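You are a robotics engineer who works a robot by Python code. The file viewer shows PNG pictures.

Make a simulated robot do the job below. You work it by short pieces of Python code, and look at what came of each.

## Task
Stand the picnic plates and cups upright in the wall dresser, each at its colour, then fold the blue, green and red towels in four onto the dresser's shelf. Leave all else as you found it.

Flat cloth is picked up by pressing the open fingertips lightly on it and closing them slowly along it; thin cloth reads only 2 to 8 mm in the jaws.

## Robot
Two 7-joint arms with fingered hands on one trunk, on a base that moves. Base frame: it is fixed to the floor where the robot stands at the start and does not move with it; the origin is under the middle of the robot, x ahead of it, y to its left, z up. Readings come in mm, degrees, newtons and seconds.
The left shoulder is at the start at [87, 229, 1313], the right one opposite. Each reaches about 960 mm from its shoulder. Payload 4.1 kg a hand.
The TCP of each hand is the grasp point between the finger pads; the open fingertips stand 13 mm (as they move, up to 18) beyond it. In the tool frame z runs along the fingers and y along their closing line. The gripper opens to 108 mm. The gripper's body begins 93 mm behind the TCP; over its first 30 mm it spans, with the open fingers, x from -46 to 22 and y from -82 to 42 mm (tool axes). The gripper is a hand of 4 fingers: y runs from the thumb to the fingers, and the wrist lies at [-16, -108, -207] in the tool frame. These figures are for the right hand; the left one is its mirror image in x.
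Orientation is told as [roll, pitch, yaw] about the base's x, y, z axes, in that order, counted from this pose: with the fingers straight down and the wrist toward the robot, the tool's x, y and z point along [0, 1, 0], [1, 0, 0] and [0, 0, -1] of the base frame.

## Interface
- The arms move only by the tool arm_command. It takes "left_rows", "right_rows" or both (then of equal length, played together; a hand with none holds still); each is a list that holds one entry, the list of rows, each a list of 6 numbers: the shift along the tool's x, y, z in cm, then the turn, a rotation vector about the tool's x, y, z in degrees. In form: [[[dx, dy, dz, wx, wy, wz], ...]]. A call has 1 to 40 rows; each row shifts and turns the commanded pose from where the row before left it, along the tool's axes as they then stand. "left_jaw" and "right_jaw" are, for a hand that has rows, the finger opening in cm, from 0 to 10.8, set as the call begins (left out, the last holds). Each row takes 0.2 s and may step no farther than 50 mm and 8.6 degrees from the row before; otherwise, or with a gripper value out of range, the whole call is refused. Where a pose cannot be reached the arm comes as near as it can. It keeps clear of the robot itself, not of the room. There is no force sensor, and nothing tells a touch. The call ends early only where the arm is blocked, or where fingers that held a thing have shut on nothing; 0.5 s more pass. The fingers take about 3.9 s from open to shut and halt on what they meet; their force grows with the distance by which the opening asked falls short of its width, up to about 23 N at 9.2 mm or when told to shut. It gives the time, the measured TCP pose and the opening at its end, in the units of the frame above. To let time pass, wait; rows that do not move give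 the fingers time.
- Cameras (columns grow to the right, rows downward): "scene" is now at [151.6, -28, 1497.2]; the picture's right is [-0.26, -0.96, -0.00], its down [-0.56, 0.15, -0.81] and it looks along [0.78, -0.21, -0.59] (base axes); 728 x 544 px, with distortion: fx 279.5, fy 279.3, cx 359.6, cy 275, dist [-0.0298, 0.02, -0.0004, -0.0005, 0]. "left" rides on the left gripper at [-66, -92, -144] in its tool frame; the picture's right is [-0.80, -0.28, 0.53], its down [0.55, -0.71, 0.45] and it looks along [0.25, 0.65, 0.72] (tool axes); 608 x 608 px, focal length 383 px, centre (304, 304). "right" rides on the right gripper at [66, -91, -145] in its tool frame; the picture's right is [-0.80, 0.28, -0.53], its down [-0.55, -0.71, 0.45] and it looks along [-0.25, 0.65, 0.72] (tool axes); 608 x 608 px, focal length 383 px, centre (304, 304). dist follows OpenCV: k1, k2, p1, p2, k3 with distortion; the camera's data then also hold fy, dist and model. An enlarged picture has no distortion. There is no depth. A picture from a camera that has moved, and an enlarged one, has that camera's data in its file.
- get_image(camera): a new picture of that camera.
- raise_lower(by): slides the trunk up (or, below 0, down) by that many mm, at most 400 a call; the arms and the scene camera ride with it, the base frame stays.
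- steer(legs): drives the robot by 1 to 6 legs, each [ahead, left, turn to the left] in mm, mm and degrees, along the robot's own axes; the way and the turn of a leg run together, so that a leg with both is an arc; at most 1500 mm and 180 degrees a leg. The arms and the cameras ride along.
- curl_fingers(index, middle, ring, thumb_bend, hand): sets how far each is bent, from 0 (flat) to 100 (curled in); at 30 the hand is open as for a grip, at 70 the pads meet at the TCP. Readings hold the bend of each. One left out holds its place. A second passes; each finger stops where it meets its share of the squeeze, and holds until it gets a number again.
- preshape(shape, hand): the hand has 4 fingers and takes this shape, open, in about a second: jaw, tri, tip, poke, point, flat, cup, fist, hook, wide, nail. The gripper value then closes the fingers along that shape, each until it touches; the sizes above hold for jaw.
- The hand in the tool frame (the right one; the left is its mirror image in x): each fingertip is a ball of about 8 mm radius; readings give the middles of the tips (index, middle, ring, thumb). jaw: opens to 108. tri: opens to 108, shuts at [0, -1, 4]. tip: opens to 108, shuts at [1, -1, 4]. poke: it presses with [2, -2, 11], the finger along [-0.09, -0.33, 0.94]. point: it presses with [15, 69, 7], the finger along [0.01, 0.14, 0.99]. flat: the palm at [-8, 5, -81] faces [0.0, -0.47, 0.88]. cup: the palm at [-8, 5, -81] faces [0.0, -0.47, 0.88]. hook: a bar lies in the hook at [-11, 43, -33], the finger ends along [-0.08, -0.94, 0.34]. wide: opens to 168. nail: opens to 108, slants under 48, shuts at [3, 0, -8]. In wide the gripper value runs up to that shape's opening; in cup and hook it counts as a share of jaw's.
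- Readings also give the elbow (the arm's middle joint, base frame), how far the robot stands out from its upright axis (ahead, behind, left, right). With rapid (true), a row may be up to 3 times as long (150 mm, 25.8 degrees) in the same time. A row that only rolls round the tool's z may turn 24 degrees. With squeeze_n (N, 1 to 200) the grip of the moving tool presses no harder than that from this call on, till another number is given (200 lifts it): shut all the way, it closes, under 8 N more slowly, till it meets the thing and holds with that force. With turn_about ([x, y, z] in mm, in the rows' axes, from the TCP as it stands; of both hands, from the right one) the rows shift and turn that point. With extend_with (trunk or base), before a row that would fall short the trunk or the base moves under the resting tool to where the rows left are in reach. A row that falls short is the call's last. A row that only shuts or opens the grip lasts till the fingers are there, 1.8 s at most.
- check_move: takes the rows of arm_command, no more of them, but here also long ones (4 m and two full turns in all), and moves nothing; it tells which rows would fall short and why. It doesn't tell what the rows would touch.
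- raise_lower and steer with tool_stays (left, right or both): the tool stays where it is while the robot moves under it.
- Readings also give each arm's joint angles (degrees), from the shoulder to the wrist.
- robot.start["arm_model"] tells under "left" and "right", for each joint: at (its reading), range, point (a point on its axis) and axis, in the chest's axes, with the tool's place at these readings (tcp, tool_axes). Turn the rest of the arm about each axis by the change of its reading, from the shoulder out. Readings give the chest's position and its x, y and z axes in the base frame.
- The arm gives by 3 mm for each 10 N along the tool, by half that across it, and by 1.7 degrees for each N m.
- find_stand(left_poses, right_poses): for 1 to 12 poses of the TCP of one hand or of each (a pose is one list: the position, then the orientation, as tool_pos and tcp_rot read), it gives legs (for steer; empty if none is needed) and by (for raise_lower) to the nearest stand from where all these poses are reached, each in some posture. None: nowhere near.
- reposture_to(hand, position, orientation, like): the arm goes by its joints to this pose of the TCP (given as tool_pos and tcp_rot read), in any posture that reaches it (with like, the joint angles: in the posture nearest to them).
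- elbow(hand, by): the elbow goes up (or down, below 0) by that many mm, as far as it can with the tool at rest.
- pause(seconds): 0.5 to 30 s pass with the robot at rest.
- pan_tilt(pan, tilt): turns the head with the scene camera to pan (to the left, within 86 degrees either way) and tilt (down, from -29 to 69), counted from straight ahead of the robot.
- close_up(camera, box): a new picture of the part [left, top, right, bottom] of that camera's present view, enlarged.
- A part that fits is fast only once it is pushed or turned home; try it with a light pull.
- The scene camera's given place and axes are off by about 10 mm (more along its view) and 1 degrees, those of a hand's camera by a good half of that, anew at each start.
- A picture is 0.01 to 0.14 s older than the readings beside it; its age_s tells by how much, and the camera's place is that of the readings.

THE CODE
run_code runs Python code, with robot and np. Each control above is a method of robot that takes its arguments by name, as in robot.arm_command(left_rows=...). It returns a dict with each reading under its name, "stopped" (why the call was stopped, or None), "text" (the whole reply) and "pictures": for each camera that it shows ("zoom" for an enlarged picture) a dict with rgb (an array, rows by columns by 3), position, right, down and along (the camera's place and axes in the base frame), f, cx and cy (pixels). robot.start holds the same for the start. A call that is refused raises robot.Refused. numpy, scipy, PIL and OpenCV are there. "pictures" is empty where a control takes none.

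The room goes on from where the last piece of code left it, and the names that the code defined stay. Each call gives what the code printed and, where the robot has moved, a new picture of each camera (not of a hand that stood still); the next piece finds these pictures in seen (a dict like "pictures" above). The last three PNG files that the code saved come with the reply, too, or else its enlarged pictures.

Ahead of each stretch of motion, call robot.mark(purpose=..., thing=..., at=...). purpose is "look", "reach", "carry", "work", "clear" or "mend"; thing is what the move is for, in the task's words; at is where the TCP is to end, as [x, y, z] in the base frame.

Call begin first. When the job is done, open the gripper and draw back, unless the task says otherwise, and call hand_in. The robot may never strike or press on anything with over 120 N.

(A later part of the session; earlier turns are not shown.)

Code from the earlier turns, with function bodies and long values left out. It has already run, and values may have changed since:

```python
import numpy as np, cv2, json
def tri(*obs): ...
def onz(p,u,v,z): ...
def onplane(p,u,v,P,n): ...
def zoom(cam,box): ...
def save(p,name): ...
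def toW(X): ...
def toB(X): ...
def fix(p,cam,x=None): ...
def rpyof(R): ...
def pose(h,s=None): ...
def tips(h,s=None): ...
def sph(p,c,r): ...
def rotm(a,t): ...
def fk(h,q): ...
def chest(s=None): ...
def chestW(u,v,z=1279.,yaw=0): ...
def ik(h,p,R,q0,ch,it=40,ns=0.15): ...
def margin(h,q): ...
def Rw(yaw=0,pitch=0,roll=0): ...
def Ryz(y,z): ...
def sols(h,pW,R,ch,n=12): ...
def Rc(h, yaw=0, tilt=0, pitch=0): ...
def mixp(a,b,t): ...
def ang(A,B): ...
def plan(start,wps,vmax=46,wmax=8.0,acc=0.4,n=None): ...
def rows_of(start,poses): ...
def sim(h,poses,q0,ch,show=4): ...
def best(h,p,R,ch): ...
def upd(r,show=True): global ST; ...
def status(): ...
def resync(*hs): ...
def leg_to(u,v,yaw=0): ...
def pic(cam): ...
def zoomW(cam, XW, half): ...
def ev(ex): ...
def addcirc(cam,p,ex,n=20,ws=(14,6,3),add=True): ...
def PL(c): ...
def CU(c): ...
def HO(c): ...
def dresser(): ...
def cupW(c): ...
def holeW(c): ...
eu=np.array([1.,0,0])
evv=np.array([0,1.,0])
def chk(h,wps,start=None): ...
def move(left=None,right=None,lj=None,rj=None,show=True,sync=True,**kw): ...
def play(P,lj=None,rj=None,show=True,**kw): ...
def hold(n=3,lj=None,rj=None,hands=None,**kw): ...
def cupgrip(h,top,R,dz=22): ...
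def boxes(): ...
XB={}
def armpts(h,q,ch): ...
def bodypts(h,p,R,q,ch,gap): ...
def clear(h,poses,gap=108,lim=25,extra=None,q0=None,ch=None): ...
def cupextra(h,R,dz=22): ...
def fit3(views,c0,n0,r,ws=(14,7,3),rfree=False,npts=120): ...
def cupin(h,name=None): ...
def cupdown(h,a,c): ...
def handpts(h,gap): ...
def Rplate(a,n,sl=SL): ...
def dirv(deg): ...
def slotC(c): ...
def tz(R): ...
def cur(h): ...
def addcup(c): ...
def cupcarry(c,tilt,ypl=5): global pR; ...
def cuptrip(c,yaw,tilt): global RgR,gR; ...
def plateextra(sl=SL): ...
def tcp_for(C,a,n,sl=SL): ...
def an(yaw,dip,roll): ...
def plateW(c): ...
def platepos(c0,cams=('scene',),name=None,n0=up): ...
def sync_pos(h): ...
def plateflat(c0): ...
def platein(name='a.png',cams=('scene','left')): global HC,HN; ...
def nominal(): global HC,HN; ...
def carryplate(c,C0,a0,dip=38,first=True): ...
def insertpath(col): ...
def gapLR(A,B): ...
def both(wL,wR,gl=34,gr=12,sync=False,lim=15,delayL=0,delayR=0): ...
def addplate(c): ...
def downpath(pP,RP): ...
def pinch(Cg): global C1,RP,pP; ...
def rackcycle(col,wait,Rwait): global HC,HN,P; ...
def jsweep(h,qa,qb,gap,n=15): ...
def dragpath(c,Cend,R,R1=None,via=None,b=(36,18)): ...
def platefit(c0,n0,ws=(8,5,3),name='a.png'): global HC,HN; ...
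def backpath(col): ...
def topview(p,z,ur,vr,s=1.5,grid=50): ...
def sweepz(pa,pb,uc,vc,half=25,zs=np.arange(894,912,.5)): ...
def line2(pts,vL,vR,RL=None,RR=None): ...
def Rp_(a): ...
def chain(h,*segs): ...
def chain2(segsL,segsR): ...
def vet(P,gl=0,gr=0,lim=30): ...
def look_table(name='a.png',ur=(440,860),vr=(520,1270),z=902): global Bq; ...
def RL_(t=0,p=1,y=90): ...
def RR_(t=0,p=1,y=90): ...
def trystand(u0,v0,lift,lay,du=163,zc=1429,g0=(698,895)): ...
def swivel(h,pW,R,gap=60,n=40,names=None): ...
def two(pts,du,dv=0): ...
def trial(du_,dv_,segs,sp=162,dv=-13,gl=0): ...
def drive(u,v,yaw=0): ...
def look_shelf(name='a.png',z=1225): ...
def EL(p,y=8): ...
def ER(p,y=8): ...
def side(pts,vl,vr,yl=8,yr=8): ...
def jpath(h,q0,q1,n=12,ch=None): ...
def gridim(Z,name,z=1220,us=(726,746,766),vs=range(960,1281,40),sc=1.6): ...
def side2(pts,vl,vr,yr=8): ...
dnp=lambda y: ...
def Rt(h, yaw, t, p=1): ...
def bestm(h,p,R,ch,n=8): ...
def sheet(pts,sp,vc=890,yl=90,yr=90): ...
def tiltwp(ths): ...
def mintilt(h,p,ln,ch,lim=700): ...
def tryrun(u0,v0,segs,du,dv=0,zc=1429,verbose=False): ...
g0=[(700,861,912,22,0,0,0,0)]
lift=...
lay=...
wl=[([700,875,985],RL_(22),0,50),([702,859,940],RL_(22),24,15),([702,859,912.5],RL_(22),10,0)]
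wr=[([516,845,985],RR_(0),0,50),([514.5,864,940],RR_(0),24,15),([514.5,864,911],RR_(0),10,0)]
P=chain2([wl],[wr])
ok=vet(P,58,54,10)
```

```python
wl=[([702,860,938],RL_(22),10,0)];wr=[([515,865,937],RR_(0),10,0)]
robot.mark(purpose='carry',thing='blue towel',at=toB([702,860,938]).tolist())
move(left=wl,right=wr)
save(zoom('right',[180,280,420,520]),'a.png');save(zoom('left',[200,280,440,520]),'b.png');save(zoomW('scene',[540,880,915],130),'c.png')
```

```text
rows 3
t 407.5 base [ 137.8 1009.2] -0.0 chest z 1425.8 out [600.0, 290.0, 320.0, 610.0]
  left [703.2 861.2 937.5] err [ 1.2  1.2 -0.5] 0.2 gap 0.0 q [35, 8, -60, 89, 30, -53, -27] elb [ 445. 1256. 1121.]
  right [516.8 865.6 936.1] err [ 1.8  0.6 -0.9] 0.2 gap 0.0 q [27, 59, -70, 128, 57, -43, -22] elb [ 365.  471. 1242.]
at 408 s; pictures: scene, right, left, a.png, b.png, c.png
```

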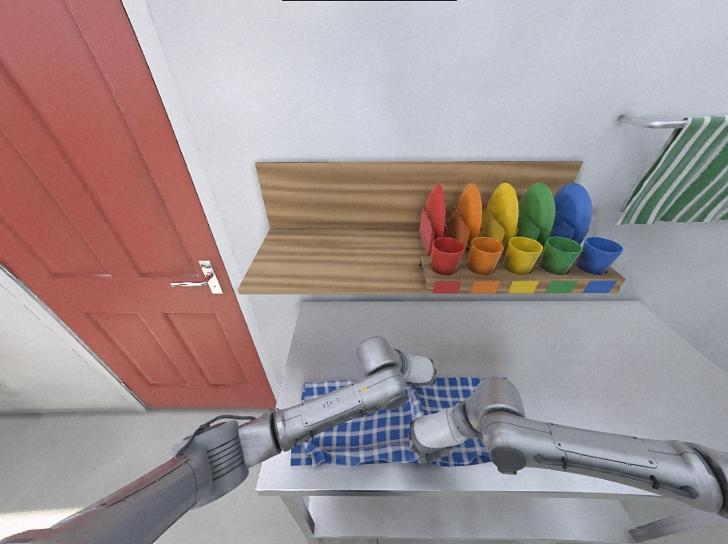

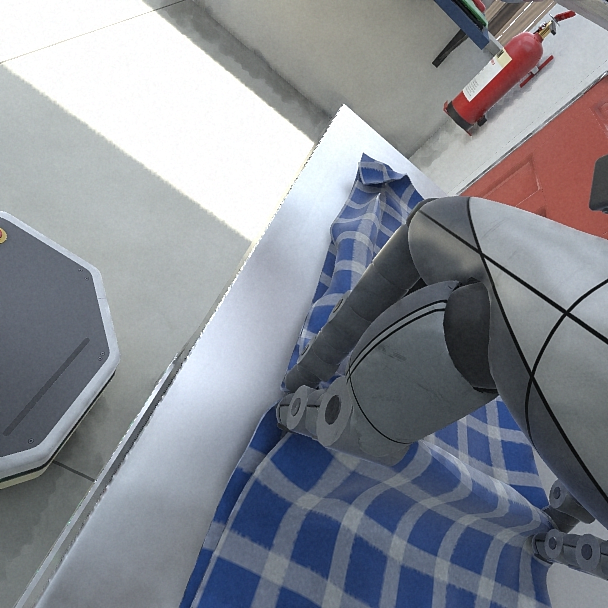

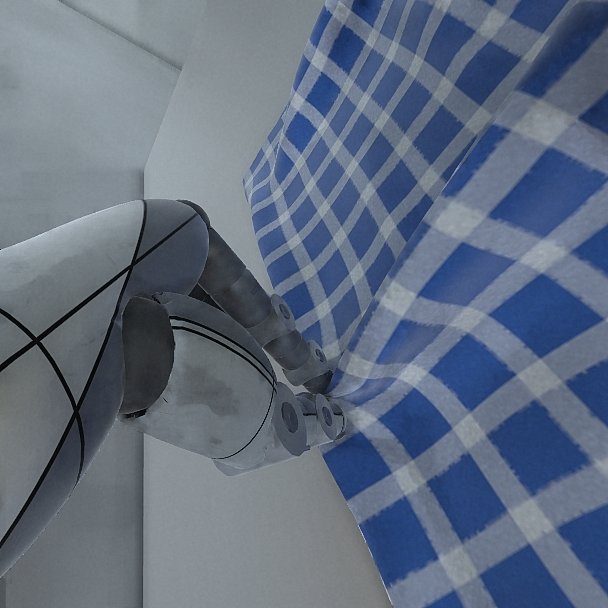

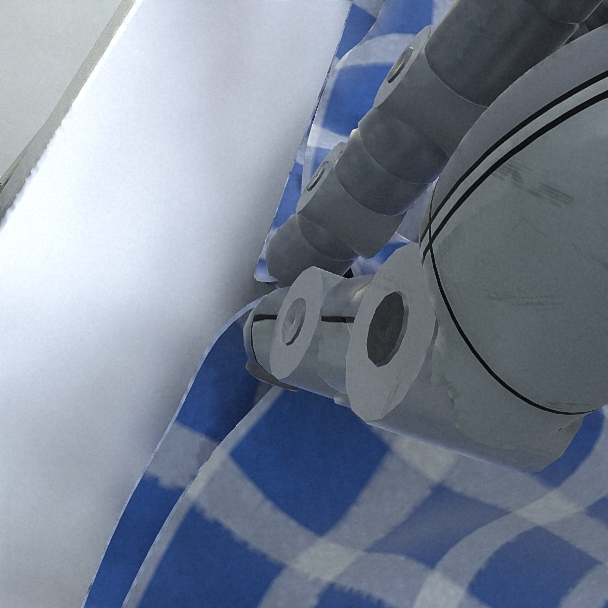

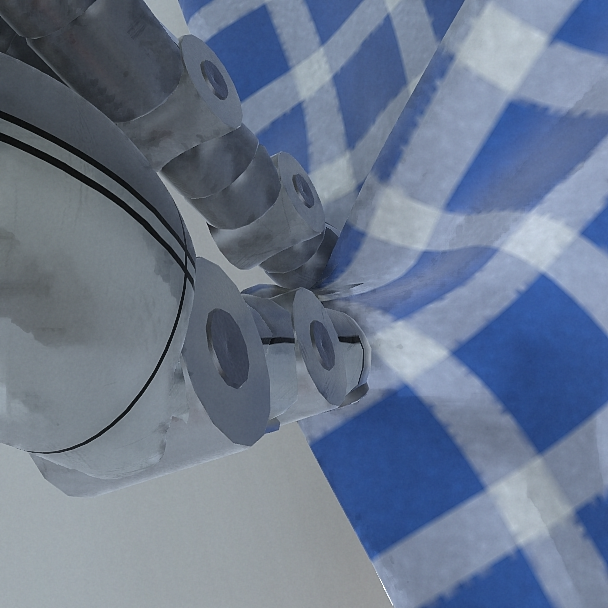

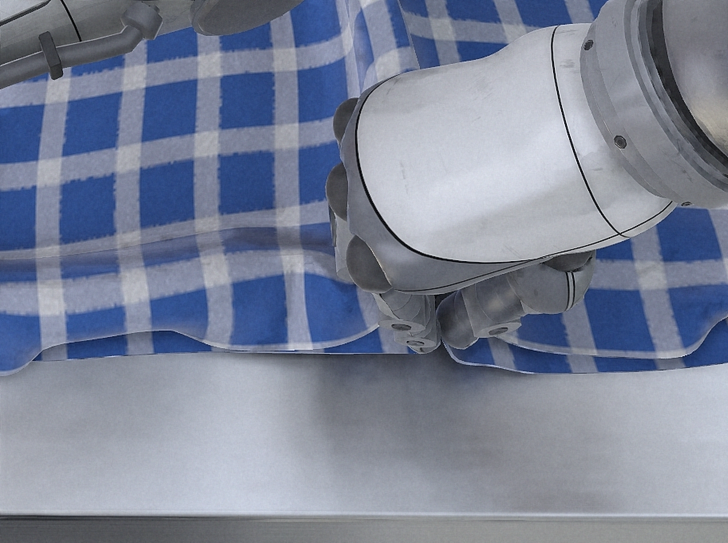

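```python
du,dv=182,-5
lift1=[(708,875,1040,24,-5,0,26,60),(716,895,1250,28,-14,0,38,60),(750,905,1420,30,-6,0,38,70),(785,905,1548,33,6,0,30,0)]
lift2=[(870,902,1558,37,16,0,30,50),(970,900,1553,41,24,0,22,0)]
lay=[(970,925,1536,40,23,0,20,15),(970,992,1506,35,19,2,28,50),(970,1092,1432,29,14,4,28,50),(970,1183,1332,24,9,7,28,40),(970,1235,1252,23,5,10,22,0)]
a=two(lift1,du,dv);b=two(lift2,du,dv);c=two(lay,du,dv)
Pall=chain2([a[0],b[0],c[0]],[a[1],b[1],c[1]]);ok=vet(Pall,0,0,22)
if ok:
    P=chain2([a[0]],[a[1]])
    robot.mark(purpose='carry',thing='blue towel',at=toB([785,902,1548]).tolist())
    play(P)
    save(zoomW('scene',[690,905,1380],260),'a.png')
```

```text
left rows 48 near: {'shelf': (18, 'row', 47, 'part', 0)} margin 28 ikerr 0 qend [ 69.  38. -29.  52.  98. -77. -82.]
right rows 48 near: {'shelf': (18, 'row', 47, 'part', 0)} margin 3 ikerr 0 qend [ 92.   8. -65.  64.  89. -68. -18.]
hands apart (17, 26, (np.int64(21), np.int64(16)))
reach ok
rows 20
t 412.0 base [ 137.8 1009.2] -0.0 chest z 1425.6 out [670.0, 290.0, 310.0, 560.0]
  left [ 786.1  904.2 1547.4] err [ 1.1  1.7 -0.6] 0.3 gap 0.0 q [90, 20, -29, 94, 68, -92, -19] elb [ 609. 1240. 1478.]
  right [ 604.7  908.7 1548. ] err [1.7 1.2 0. ] 0.3 gap 0.0 q [94, 66, -35, 117, 126, -82, -5] elb [ 492.  529. 1570.]
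at 412 s; pictures: scene, right, left, a.png
```

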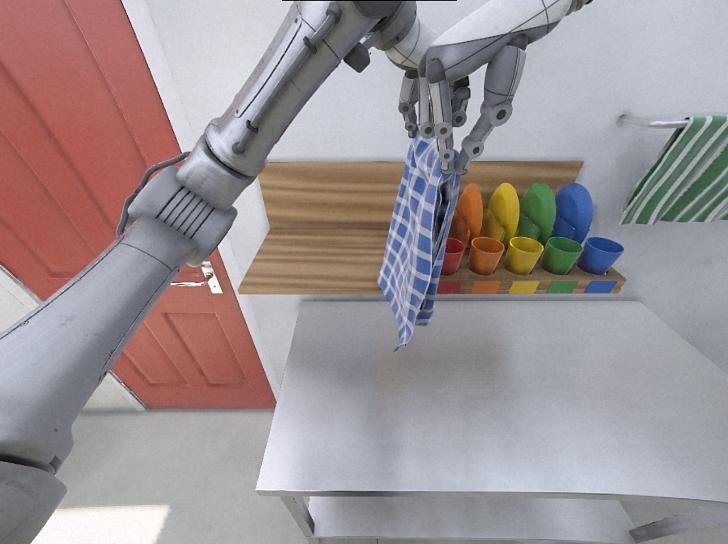

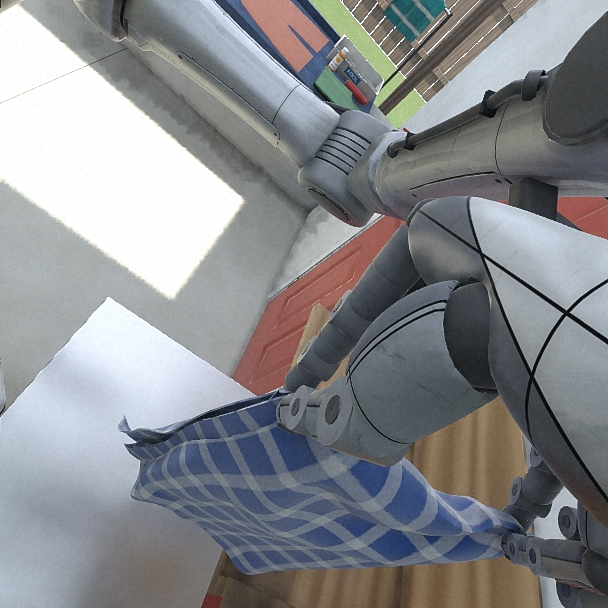

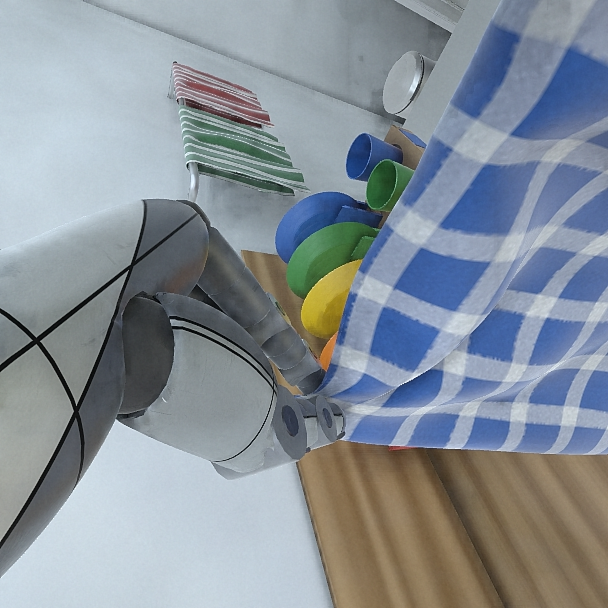

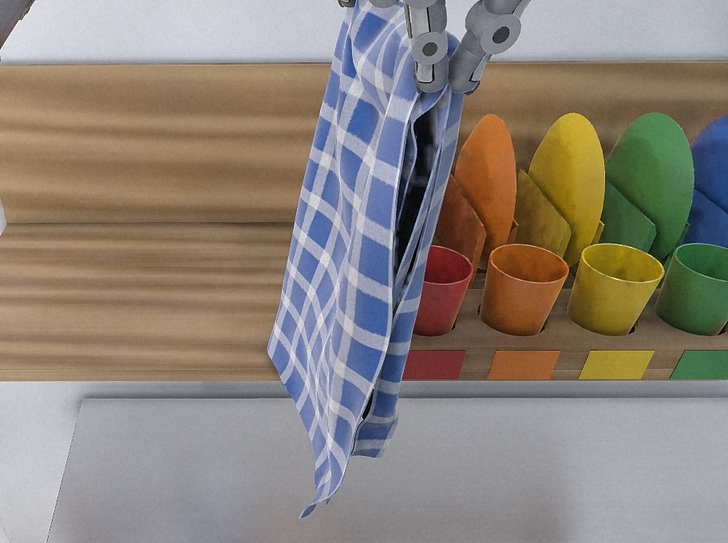

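```python
ZR=fix(zoom('right',[90,390,290,590]),'right');ZS=fix(zoomW('scene',[690,915,1240],130),'scene');save(ZR,'a.png');save(ZS,'b.png')
```

```text
at 414 s; pictures: a.png, b.png
```

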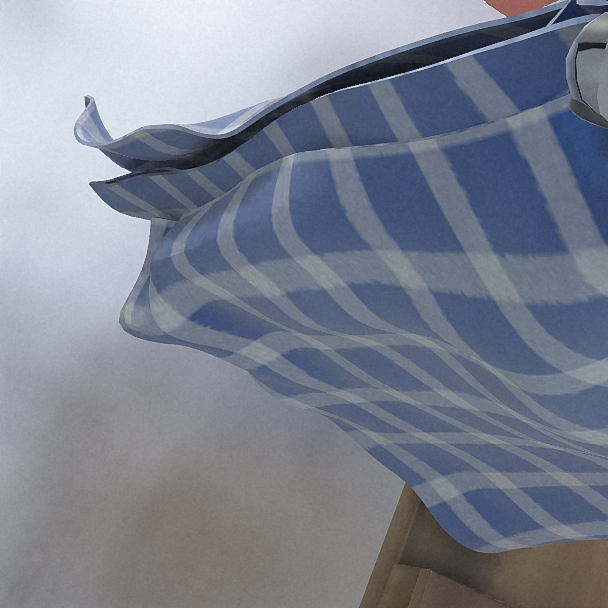

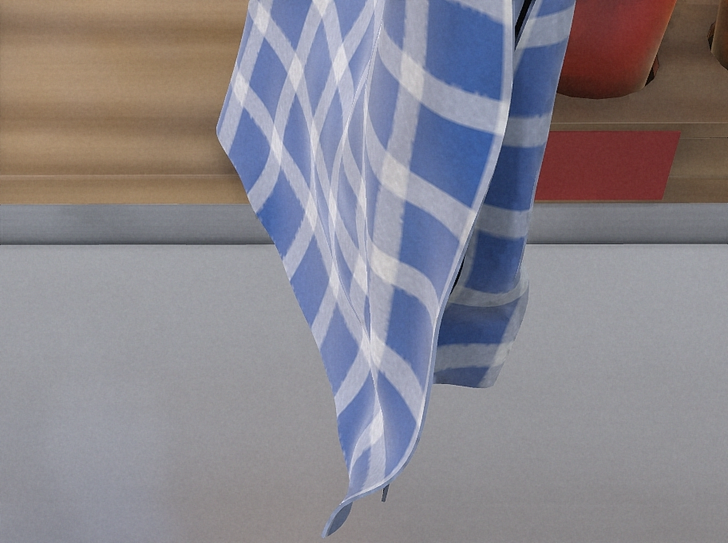

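```python
for a_,b_ in [((88,96),(325,537)),((89,184),(386,502)),((122,322),(490,387))]:
    X,e=tri((ZR,*a_),(ZS,*b_));print(toW(X).round(),e)
for v in (915,930,945): print(v,toW(onplane(ZS,217,131,toB([0,v,0]),toB(evv))).round())
for z in (1225,1240): print(z,toW(onz(ZR,485,552,z)).round(),toW(onz(ZS,217,131,z)).round())
```

```text
[ 581.  940. 1233.] [0.4, 0.4]
[ 599.  918. 1227.] [0.1, 0.1]
[ 628.  882. 1249.] [0.2, 0.2]
915 [1412.  915.  714.]
930 [1218.  930.  873.]
945 [1024.  945. 1033.]
1225 [ 798.  872. 1225.] [ 790.  963. 1225.]
1240 [ 789.  870. 1240.] [ 772.  965. 1240.]
at 414 s; pictures: none, as the robot has not moved
```

```python
lift2=[(800,914,1565,34,8,0,16,15),(885,914,1566,39,17,0,28,50),(968,897,1558,43,24,0,22,0)]
lay=[(968,917,1538,41,23,0,16,12),(968,977,1524,37,20,2,24,40),(968,1077,1454,31,15,4,28,50),(968,1182,1344,24,9,7,28,40),(968,1248,1252,23,5,10,20,0)]
b=two(lift2,du,dv);c=two(lay,du,dv)
P=chain2([b[0],c[0]],[b[1],c[1]]);ok=vet(P,0,0,22)
if ok:
    robot.mark(purpose='carry',thing='blue towel',at=toB([968,1246,1252]).tolist())
    play(P)
    look_table('a.png',(730,1080),(840,1320),1225)
```

```text
left rows 31 near: {'shelf': (18, 'row', 30, 'part', 0)} margin 25 ikerr 0 qend [ 68.  38. -26.  53.  96. -79. -83.]
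right rows 31 near: {'shelf': (18, 'row', 30, 'part', 0)} margin 28 ikerr 0 qend [ 93.   6. -65.  62.  89. -68. -18.]
hands apart (12, 9, (np.int64(21), np.int64(16)))
reach ok
rows 31
t 422.1 base [ 137.8 1009.2] -0.0 chest z 1424.8 out [860.0, 290.0, 460.0, 310.0]
  left [ 968.4 1247.6 1251.9] err [ 0.4  2.1 -0.1] 0.3 gap 0.0 q [65, 35, -16, 56, 86, -84, -80] elb [ 569. 1389. 1347.]
  right [ 787.7 1251.1 1251.8] err [ 1.7  0.6 -0.2] 0.3 gap 0.0 q [93, 7, -66, 64, 89, -67, -17] elb [ 598.  882. 1449.]
at 422 s; pictures: scene, right, left, a.png
```

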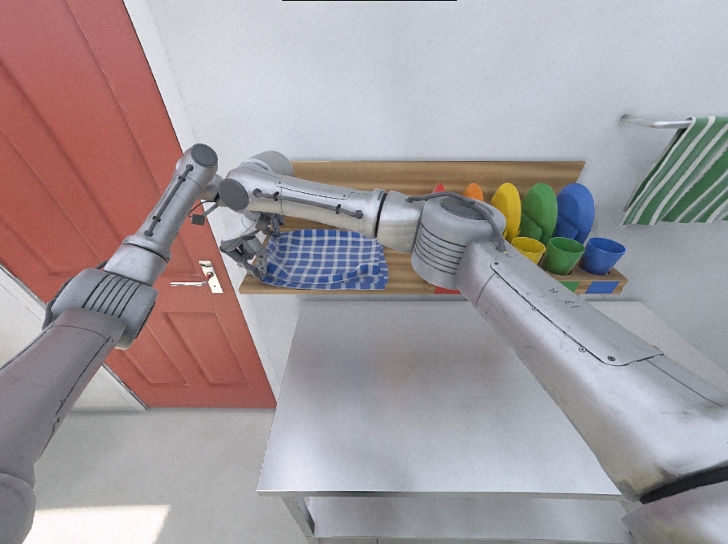

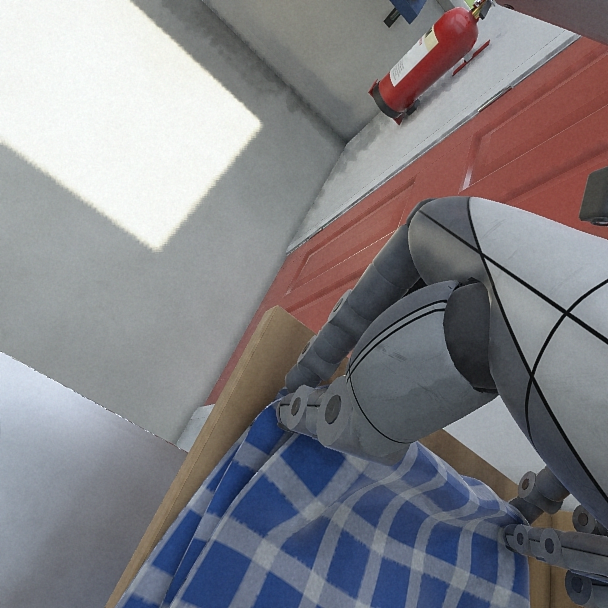

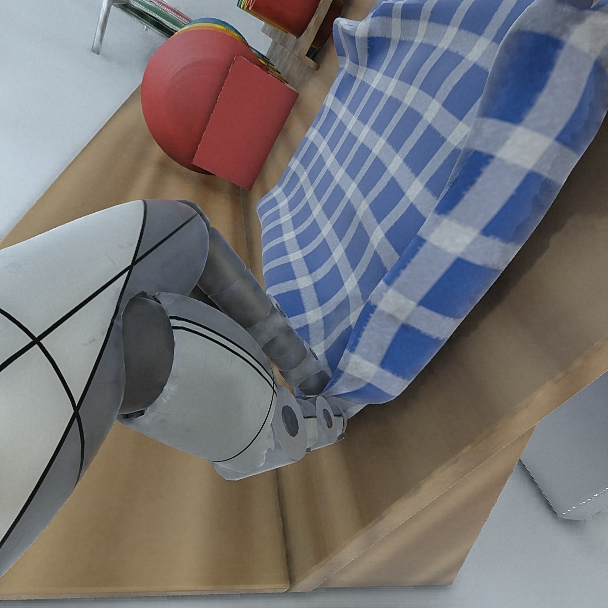

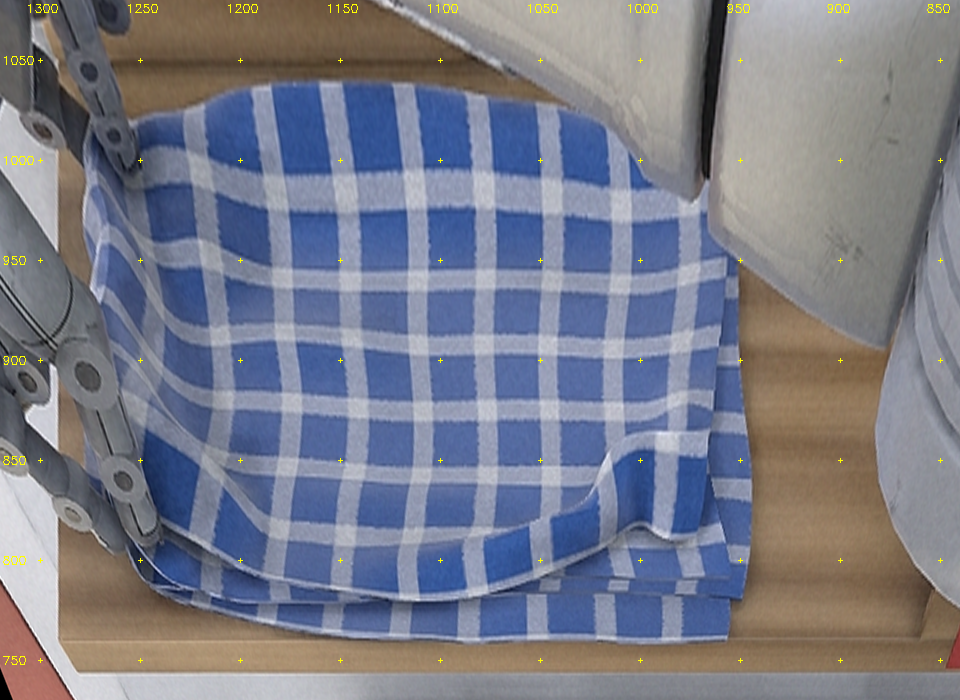

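```python
rel=[(968,1280,1248,23,5,10,4.5,5),(962,1283,1300,24,5,8,20,20),(940,1275,1345,24,5,5,24,0)]
b=two(rel,du,dv);P=chain2([b[0]],[b[1]]);ok=vet(P,50,50,12)
if ok:
    robot.mark(purpose='clear',thing='blue towel',at=toB([940,1273,1345]).tolist())
    play(P,lj=50,rj=50)
    look_table('a.png',(730,1080),(840,1320),1225)
```

```text
left rows 12 near: {} margin 27 ikerr 0 qend [ 68.  42. -19.  67.  89. -88. -70.]
right rows 12 near: {} margin 24 ikerr 0 qend [ 98.   8. -59.  67.  91. -70. -13.]
hands apart (34, 11, (np.int64(22), np.int64(16)))
reach ok
rows 12
t 425.1 base [ 137.8 1009.2] -0.0 chest z 1426.1 out [830.0, 290.0, 500.0, 310.0]
  left [ 939.6 1274.7 1344.5] err [-0.4  2.2 -0.5] 0.2 gap 48.0 q [67, 42, -16, 68, 87, -89, -69] elb [ 561. 1424. 1381.]
  right [ 759.3 1278.8 1344.2] err [ 1.3  1.3 -0.8] 0.4 gap 49.9 q [98, 8, -59, 67, 91, -70, -12] elb [ 595.  885. 1489.]
at 425 s; pictures: scene, right, left, a.png
```

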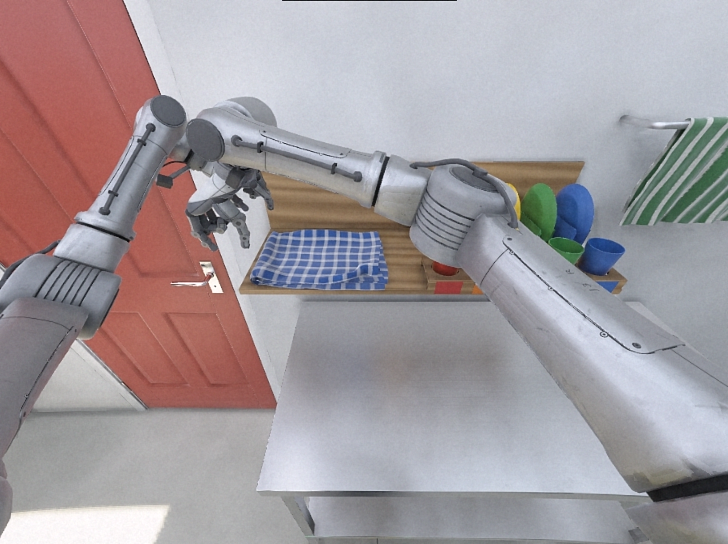

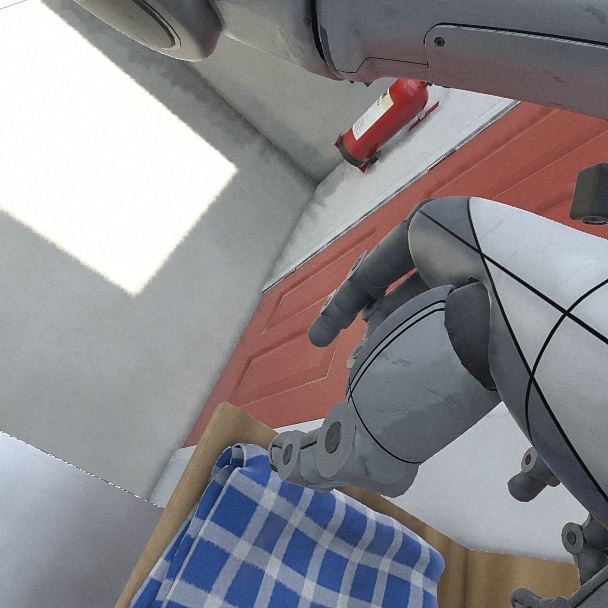

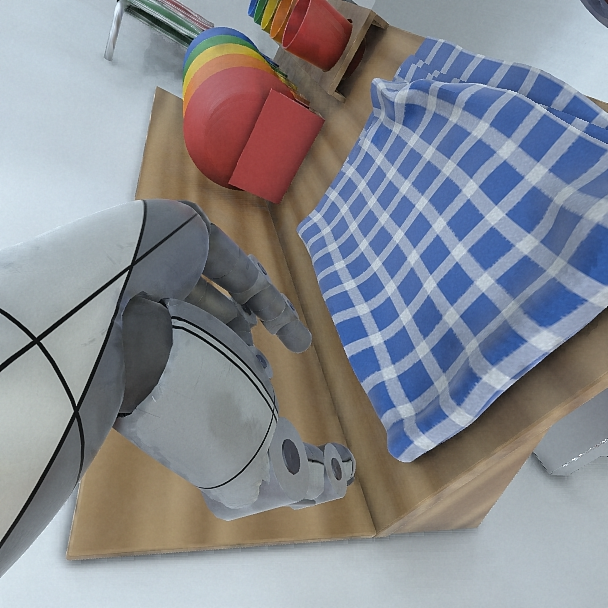

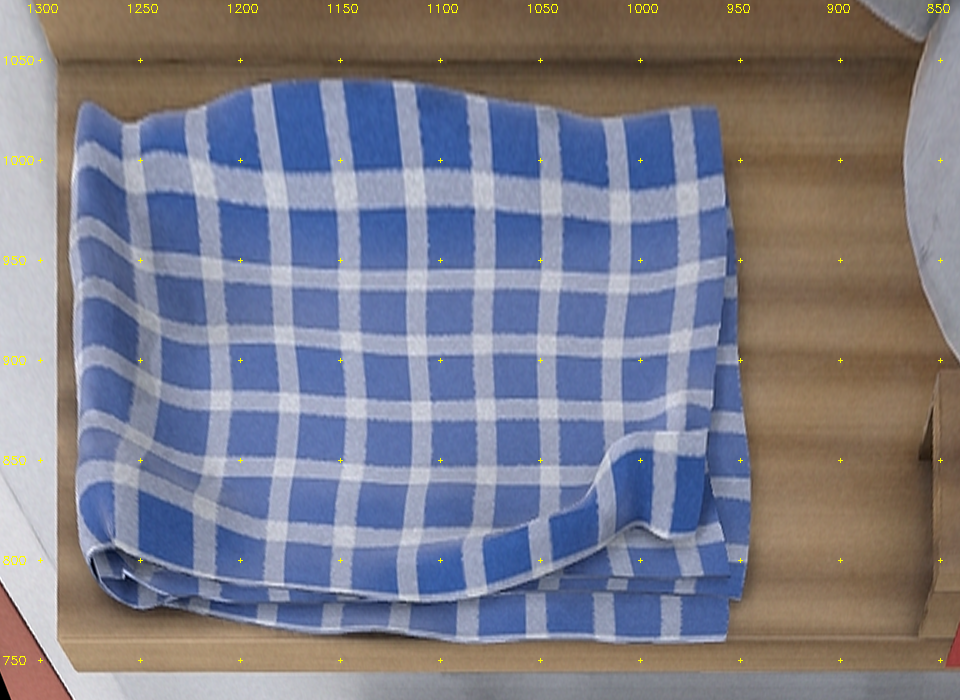

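```python
XB['btowel']=([760,945,1220],[1008,1278,1258])
wl=[([900,1275,1450],RL_(28,1,70),0,80),([790,1230,1585],EL(28,10),0,0)]
wr=[([735,1200,1440],RR_(12,1,75),0,80),([730,980,1540],RR_(18,10,35),0,100),([790,790,1585],ER(28,10),0,0)]
P=chain2([wl],[wr]);ok=vet(P,50,50,40)
ch=chestW(160,170,1429)
for pit in (0,15,28):
    print(pit,bestm('left',[970,290,1522],EL(pit,0),ch),bestm('right',[970,50,1522],ER(pit,0),ch))
for u,z in ((900,1600),(700,1560)): print(u,z,bestm('left',[u,290,z],EL(35,0),ch),bestm('right',[u,50,z],ER(35,0),ch))
ch=chestW(138,1010,1429)
for u,z,pit in ((735,1125,40),(620,1040,30),(520,925,20)): print(u,z,bestm('left',[u,1130,z],EL(pit,0),ch),bestm('right',[u,890,z],ER(pit,0),ch))
```

```text
left rows 15 near: {} margin 21 ikerr 0 qend [ 75.  57. -23. 120.  54. -94.  50.]
right rows 15 near: {} margin 17 ikerr 0 qend [ 87.  76. -47. 121.  62. -74.  60.]
hands apart (36, 0, (np.int64(22), np.int64(16)))
reach ok
0 m28 [102, 37, -61, 62, 70, -87, 45] m30 [103, 38, -64, 62, 73, -85, 46]
15 m38 [98, 45, -66, 82, 59, -77, 60] m34 [94, 43, -57, 81, 54, -81, 56]
28 m38 [87, 45, -56, 92, 38, -77, 64] m38 [88, 46, -57, 92, 39, -77, 64]
900 1600 m45 [118, 59, -82, 87, -119, 63, -116] m34 [96, 55, -61, 106, 41, -81, 73]
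700 1560 none none
735 1125 m27 [8, 15, -37, 117, -38, -58, 52] m26 [9, 18, -40, 118, -38, -60, 56]
620 1040 m21 [-8, 17, -44, 123, -43, -60, 54] m21 [-4, 23, -49, 123, -43, -64, 61]
520 925 m28 [-23, 16, -45, 116, -50, -49, 59] m28 [-19, 21, -49, 116, -50, -53, 65]
at 425 s; pictures: scene
```

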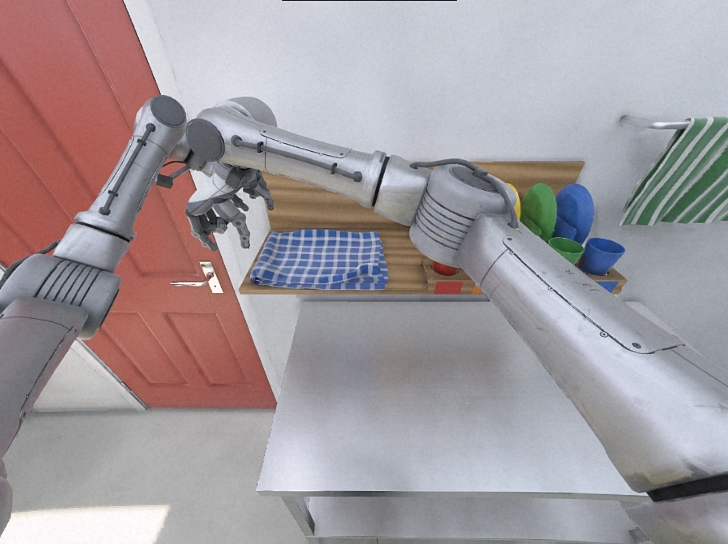

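```python
robot.mark(purpose='reach',thing='green towel',at=toB([970,290,1525]).tolist())
play(P,lj=44,rj=44,show=False)
upd(robot.steer(legs=[leg_to(155,170)]),False);resync();status()
Z=fix(zoomW('scene',[970,170,1410],260),'scene');save(Z,'a.png')
```

```text
t 434.0 base [157.6 143. ] 0.2 chest z 1423.1 out [690.0, 290.0, 530.0, 600.0]
  left [ 810.2  364.  1584.7] err [0. 0. 0.] 0.0 gap 42.5 q [72, 51, -16, 119, 50, -101, 45] elb [ 561.  599. 1433.]
  right [ 810.7  -77.  1584.8] err [0. 0. 0.] 0.0 gap 42.9 q [86, 74, -44, 121, 62, -77, 60] elb [ 479. -381. 1538.]
at 434 s; pictures: scene, right, left, a.png
```

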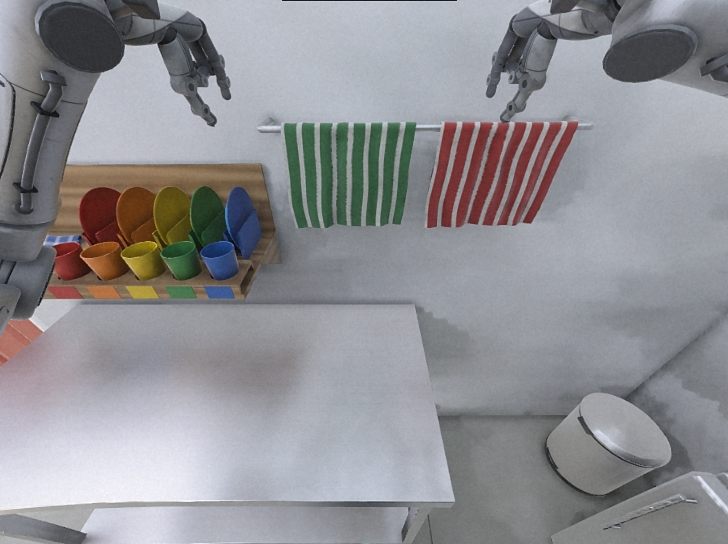

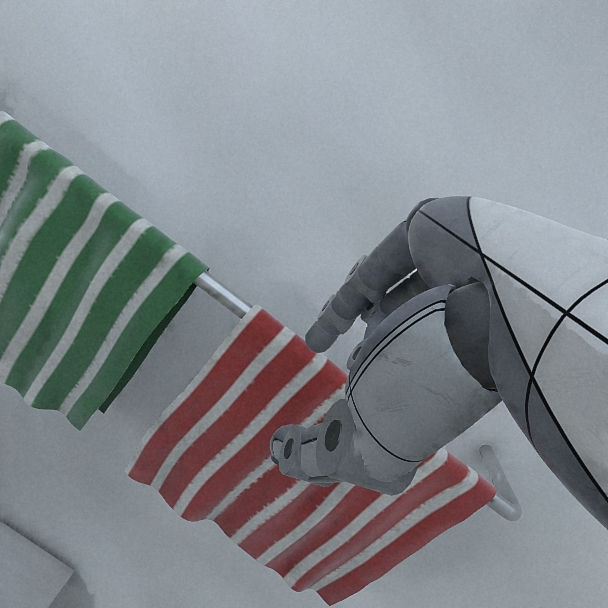

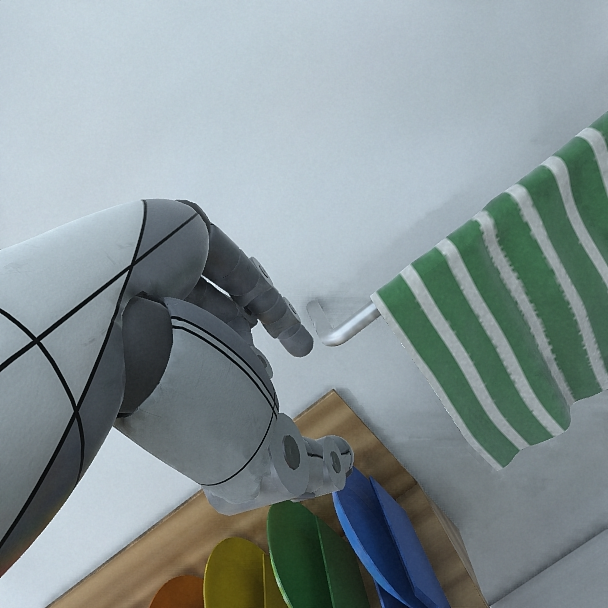

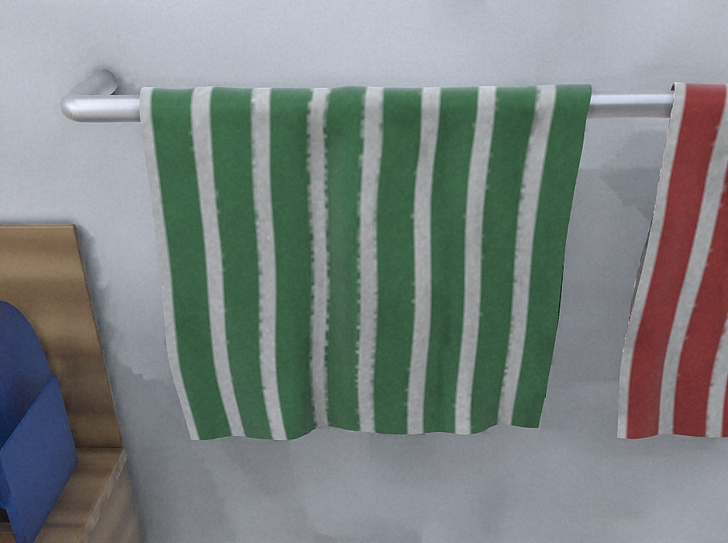

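```python
upd(robot.pause(seconds=.5),False);resync()
ZS=fix(zoomW('scene',[970,150,1410],250),'scene');ZR=fix(zoom('right',[30,230,300,500]),'right');ZL=fix(zoom('left',[300,240,560,500]),'left')
save(ZS,'a.png');save(ZR,'b.png');save(ZL,'c.png')
print([toW(p['position']).round() for p in (ZS,ZR,ZL)])
```

```text
[array([ 301.,  138., 1640.]), array([ 649.,  -38., 1670.]), array([ 657.,  328., 1673.])]
at 435 s; pictures: scene, a.png, b.png, c.png
```

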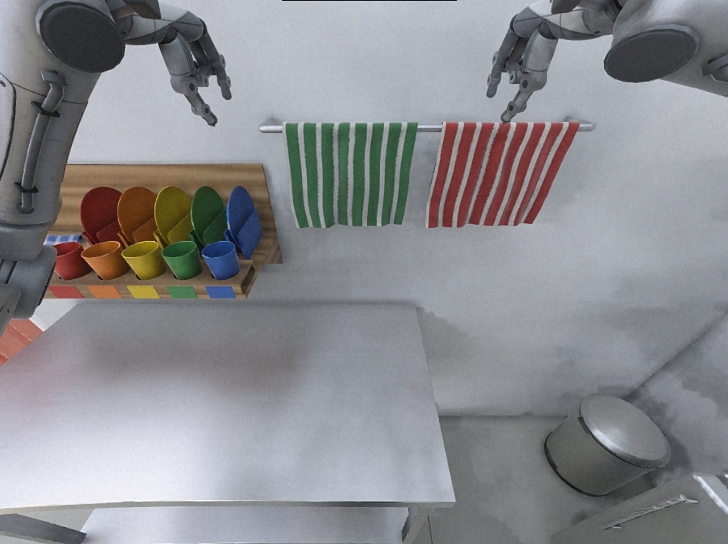

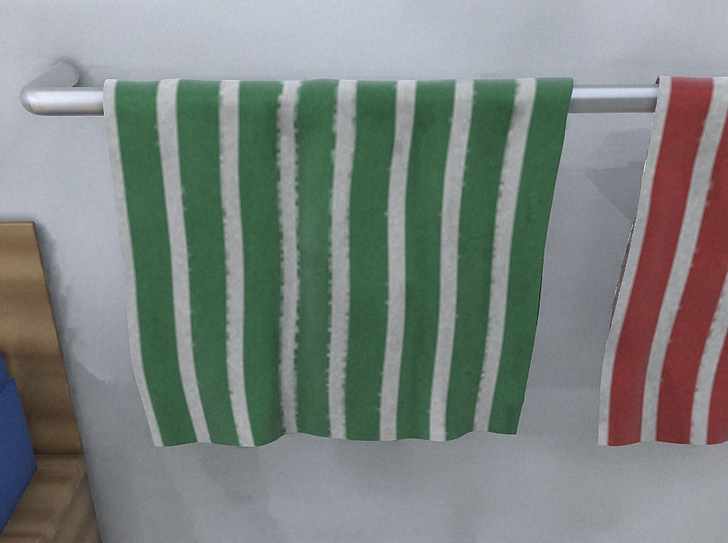

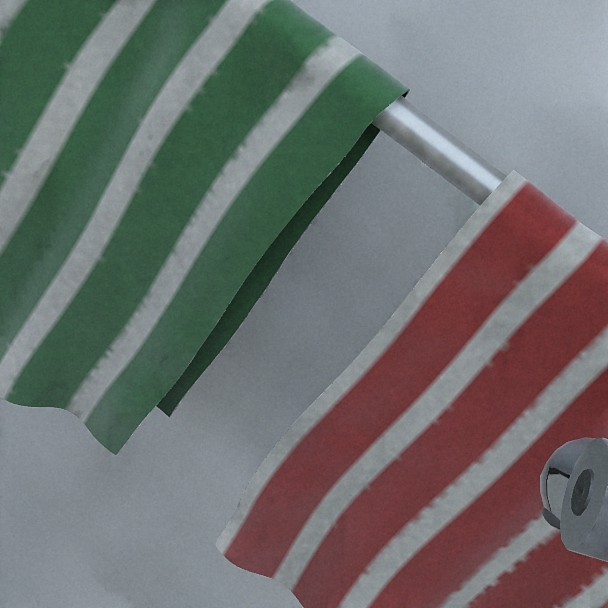

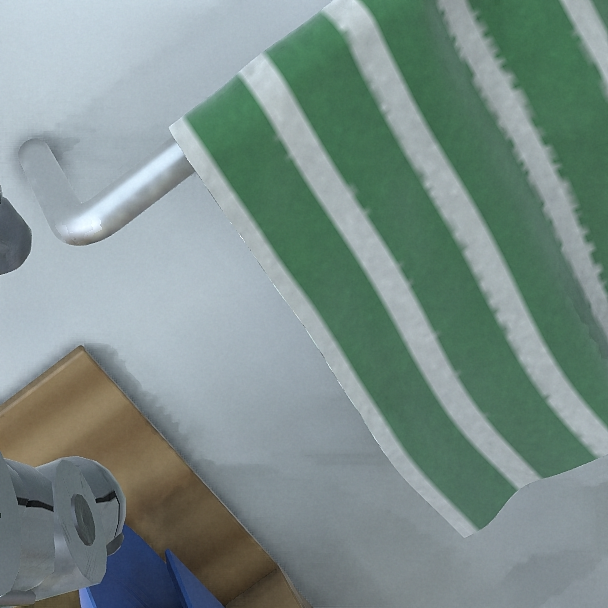

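```python
for nm,o in dict(railend=((ZS,34,101),(ZL,83,224)),gFL=((ZS,155,446),(ZL,465,537)),gFR=((ZS,518,434),(ZR,116,455)),rFL=((ZS,599,445),(ZR,217,546)),gTR=((ZS,573,79),(ZR,408,92)),rTL=((ZS,659,76),(ZR,514,171)),gTL=((ZS,104,80),(ZL,169,127)),
   railR=((ZS,571,99),(ZR,388,111)),railR2=((ZS,657,98),(ZR,492,188)),railL=((ZS,104,101),(ZL,185,156))).items():
    X,e=tri(*o);print(nm,toW(X).round(1),e)
for u in (970,980,990): print('back corner',toW(onplane(ZR,169,416,toB([u,0,0]),toB(eu))).round())
print('rail dia',[toW(onplane(ZS,610,y,toB([972,0,0]),toB(eu)))[2].round(1) for y in (85.5,112.5)],'cloth top',toW(onplane(ZS,550,78,toB([972,0,0]),toB(eu)))[2].round(1))
```

```text
railend [ 970.2  355.8 1520.7] [0.5, 0.5]
gFL [ 958.5  312.5 1283.7] [0.2, 0.2]
gFR [ 959.7   34.4 1292.3] [0.1, 0.1]
rFL [ 959.7  -29.1 1282.3] [0.8, 0.8]
gTR [ 969.    19.7 1530.1] [0.7, 0.7]
rTL [ 967.2  -32.5 1531.7] [0.8, 0.8]
gTL [ 963.5  307.8 1533.5] [0.8, 0.8]
railR [ 963.8   20.8 1520.3] [0.3, 0.3]
railR2 [ 961.   -30.7 1521.7] [0.6, 0.6]
railL [ 960.3  309.4 1522.1] [0.3, 0.3]
back corner [ 970.   26. 1320.]
back corner [ 980.   28. 1309.]
back corner [ 990.   30. 1298.]
rail dia [np.float64(1526.4), np.float64(1511.3)] cloth top 1530.8
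at 435 s; pictures: none, as the robot has not moved
```

```python
XB.pop('gtowel',None)
gl,gr=284,45
wl=[([930,295,1600],EL(12,3),0,50),([970,gl,1565],EL(5,0),24,20),([970.5,gl,1520],EL(5,0),12,0)]
wr=[([930,25,1600],ER(12,3),0,50),([970,gr,1565],ER(5,0),24,20),([970.5,gr,1520],ER(5,0),12,0)]
P=chain2([wl],[wr]);ok=vet(P,44,44,25)
if ok:
    robot.mark(purpose='reach',thing='green towel',at=toB([970,gl,1520]).tolist())
    play(P,lj=44,rj=44);print(toW(np.array(tips('left')))[[0,3]],toW(np.array(tips('right')))[[0,3]])
    save(zoom('right',[180,280,420,520]),'a.png');save(zoom('left',[200,280,440,520]),'b.png')
```

```text
left rows 11 near: {'rail': (6, 'row', 9, 'part', 8)} margin 15 ikerr 0 qend [ 94.  36. -45.  69.  55. -92.  43.]
right rows 11 near: {'rail': (6, 'row', 9, 'part', 8)} margin 26 ikerr 0 qend [102.  39. -63.  69.  67. -84.  51.]
hands apart (35, 10, (np.int64(20), np.int64(20)))
reach ok
rows 11
t 437.9 base [157.6 143.3] 0.2 chest z 1423.2 out [870.0, 290.0, 380.0, 400.0]
  left [ 971.7  283.3 1520. ] err [ 1.2 -0.7  0. ] 0.2 gap 42.5 q [91, 32, -35, 69, 47, -97, 40] elb [ 621.  445. 1498.]
  right [ 971.4   44.9 1519.8] err [ 0.9 -0.1 -0.2] 0.3 gap 42.9 q [101, 38, -60, 70, 65, -86, 51] elb [ 605. -170. 1561.]
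[[1001.9  283.4 1517.5]
 [ 942.2  286.6 1514.3]] [[1000.    44.6 1516.8]
 [ 942.    42.9 1514.3]]
at 438 s; pictures: scene, right, left, a.png, b.png
```

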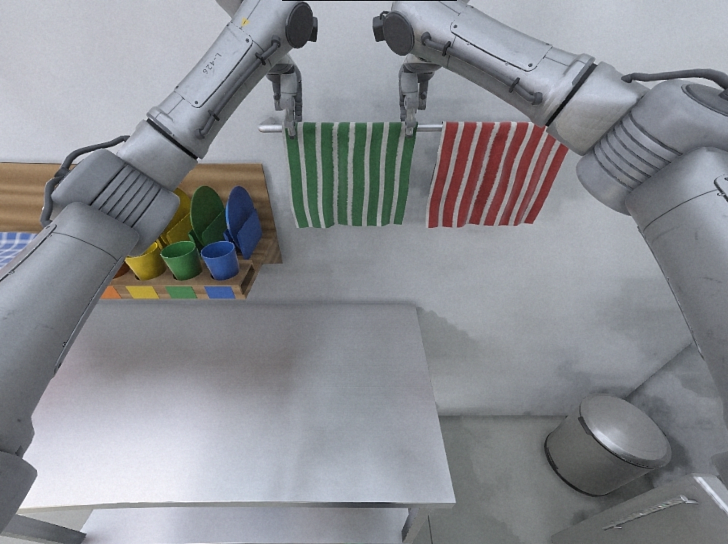

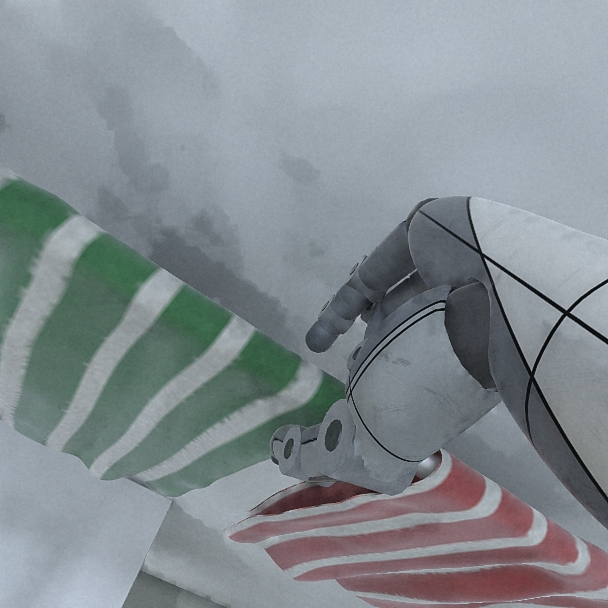

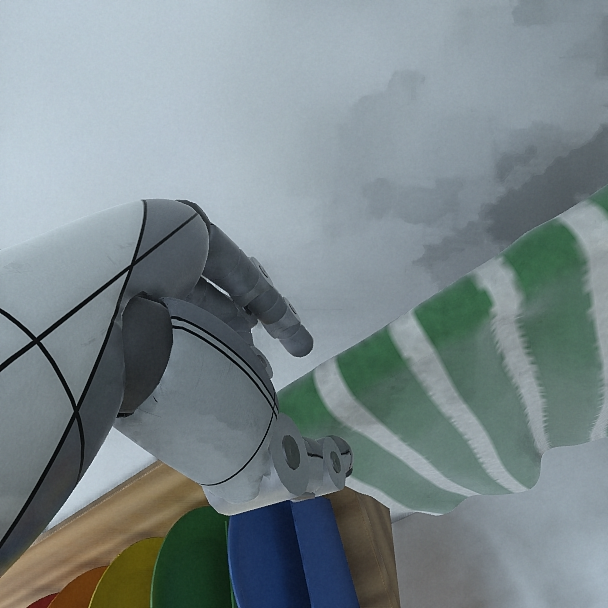

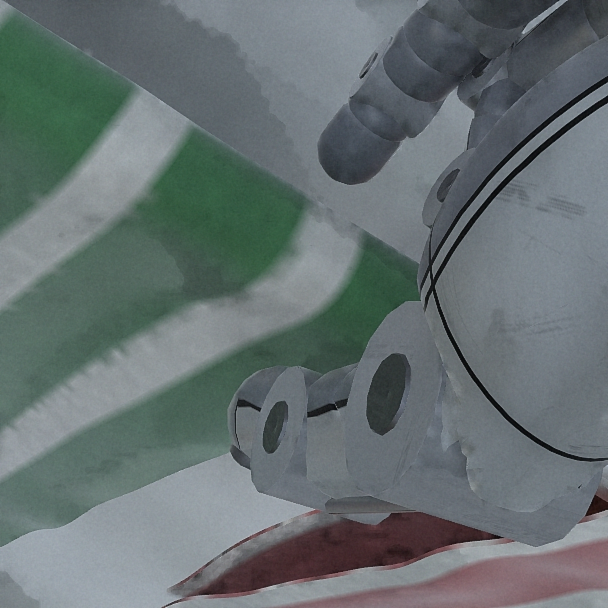

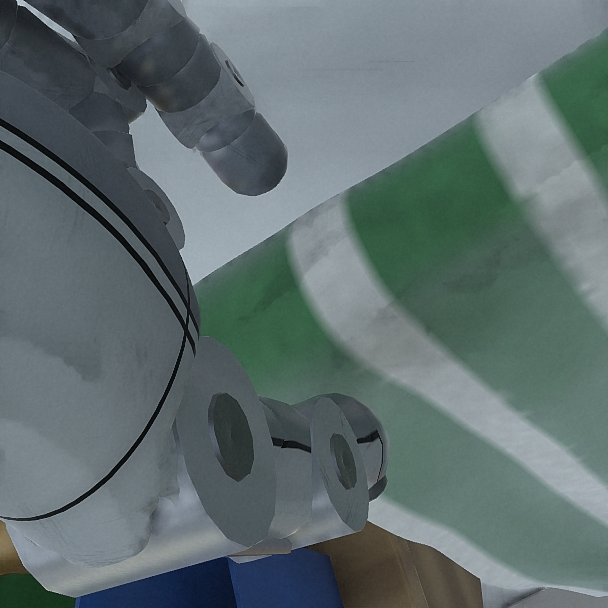

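```python
hold(5,lj=0,rj=0,squeeze_n=4);print(toW(np.array(tips('left')))[[0,3]],toW(np.array(tips('right')))[[0,3]])
```

```text
rows 5
t 440.8 base [157.5 143.2] 0.2 chest z 1423.1 out [850.0, 290.0, 380.0, 390.0]
  left [ 970.7  283.6 1519.9] err [ 0.2 -0.4 -0.1] 0.3 gap 2.7 q [91, 32, -35, 69, 47, -97, 40] elb [ 621.  445. 1497.]
  right [ 971.1   44.4 1520.3] err [ 0.6 -0.6  0.3] 0.3 gap 6.2 q [101, 38, -60, 70, 65, -86, 51] elb [ 606. -169. 1561.]
[[ 981.4  282.6 1514.8]
 [ 952.4  285.6 1513.4]] [[ 982.7   45.4 1515.4]
 [ 951.3   43.4 1514.6]]
at 441 s; pictures: scene, right, left
```

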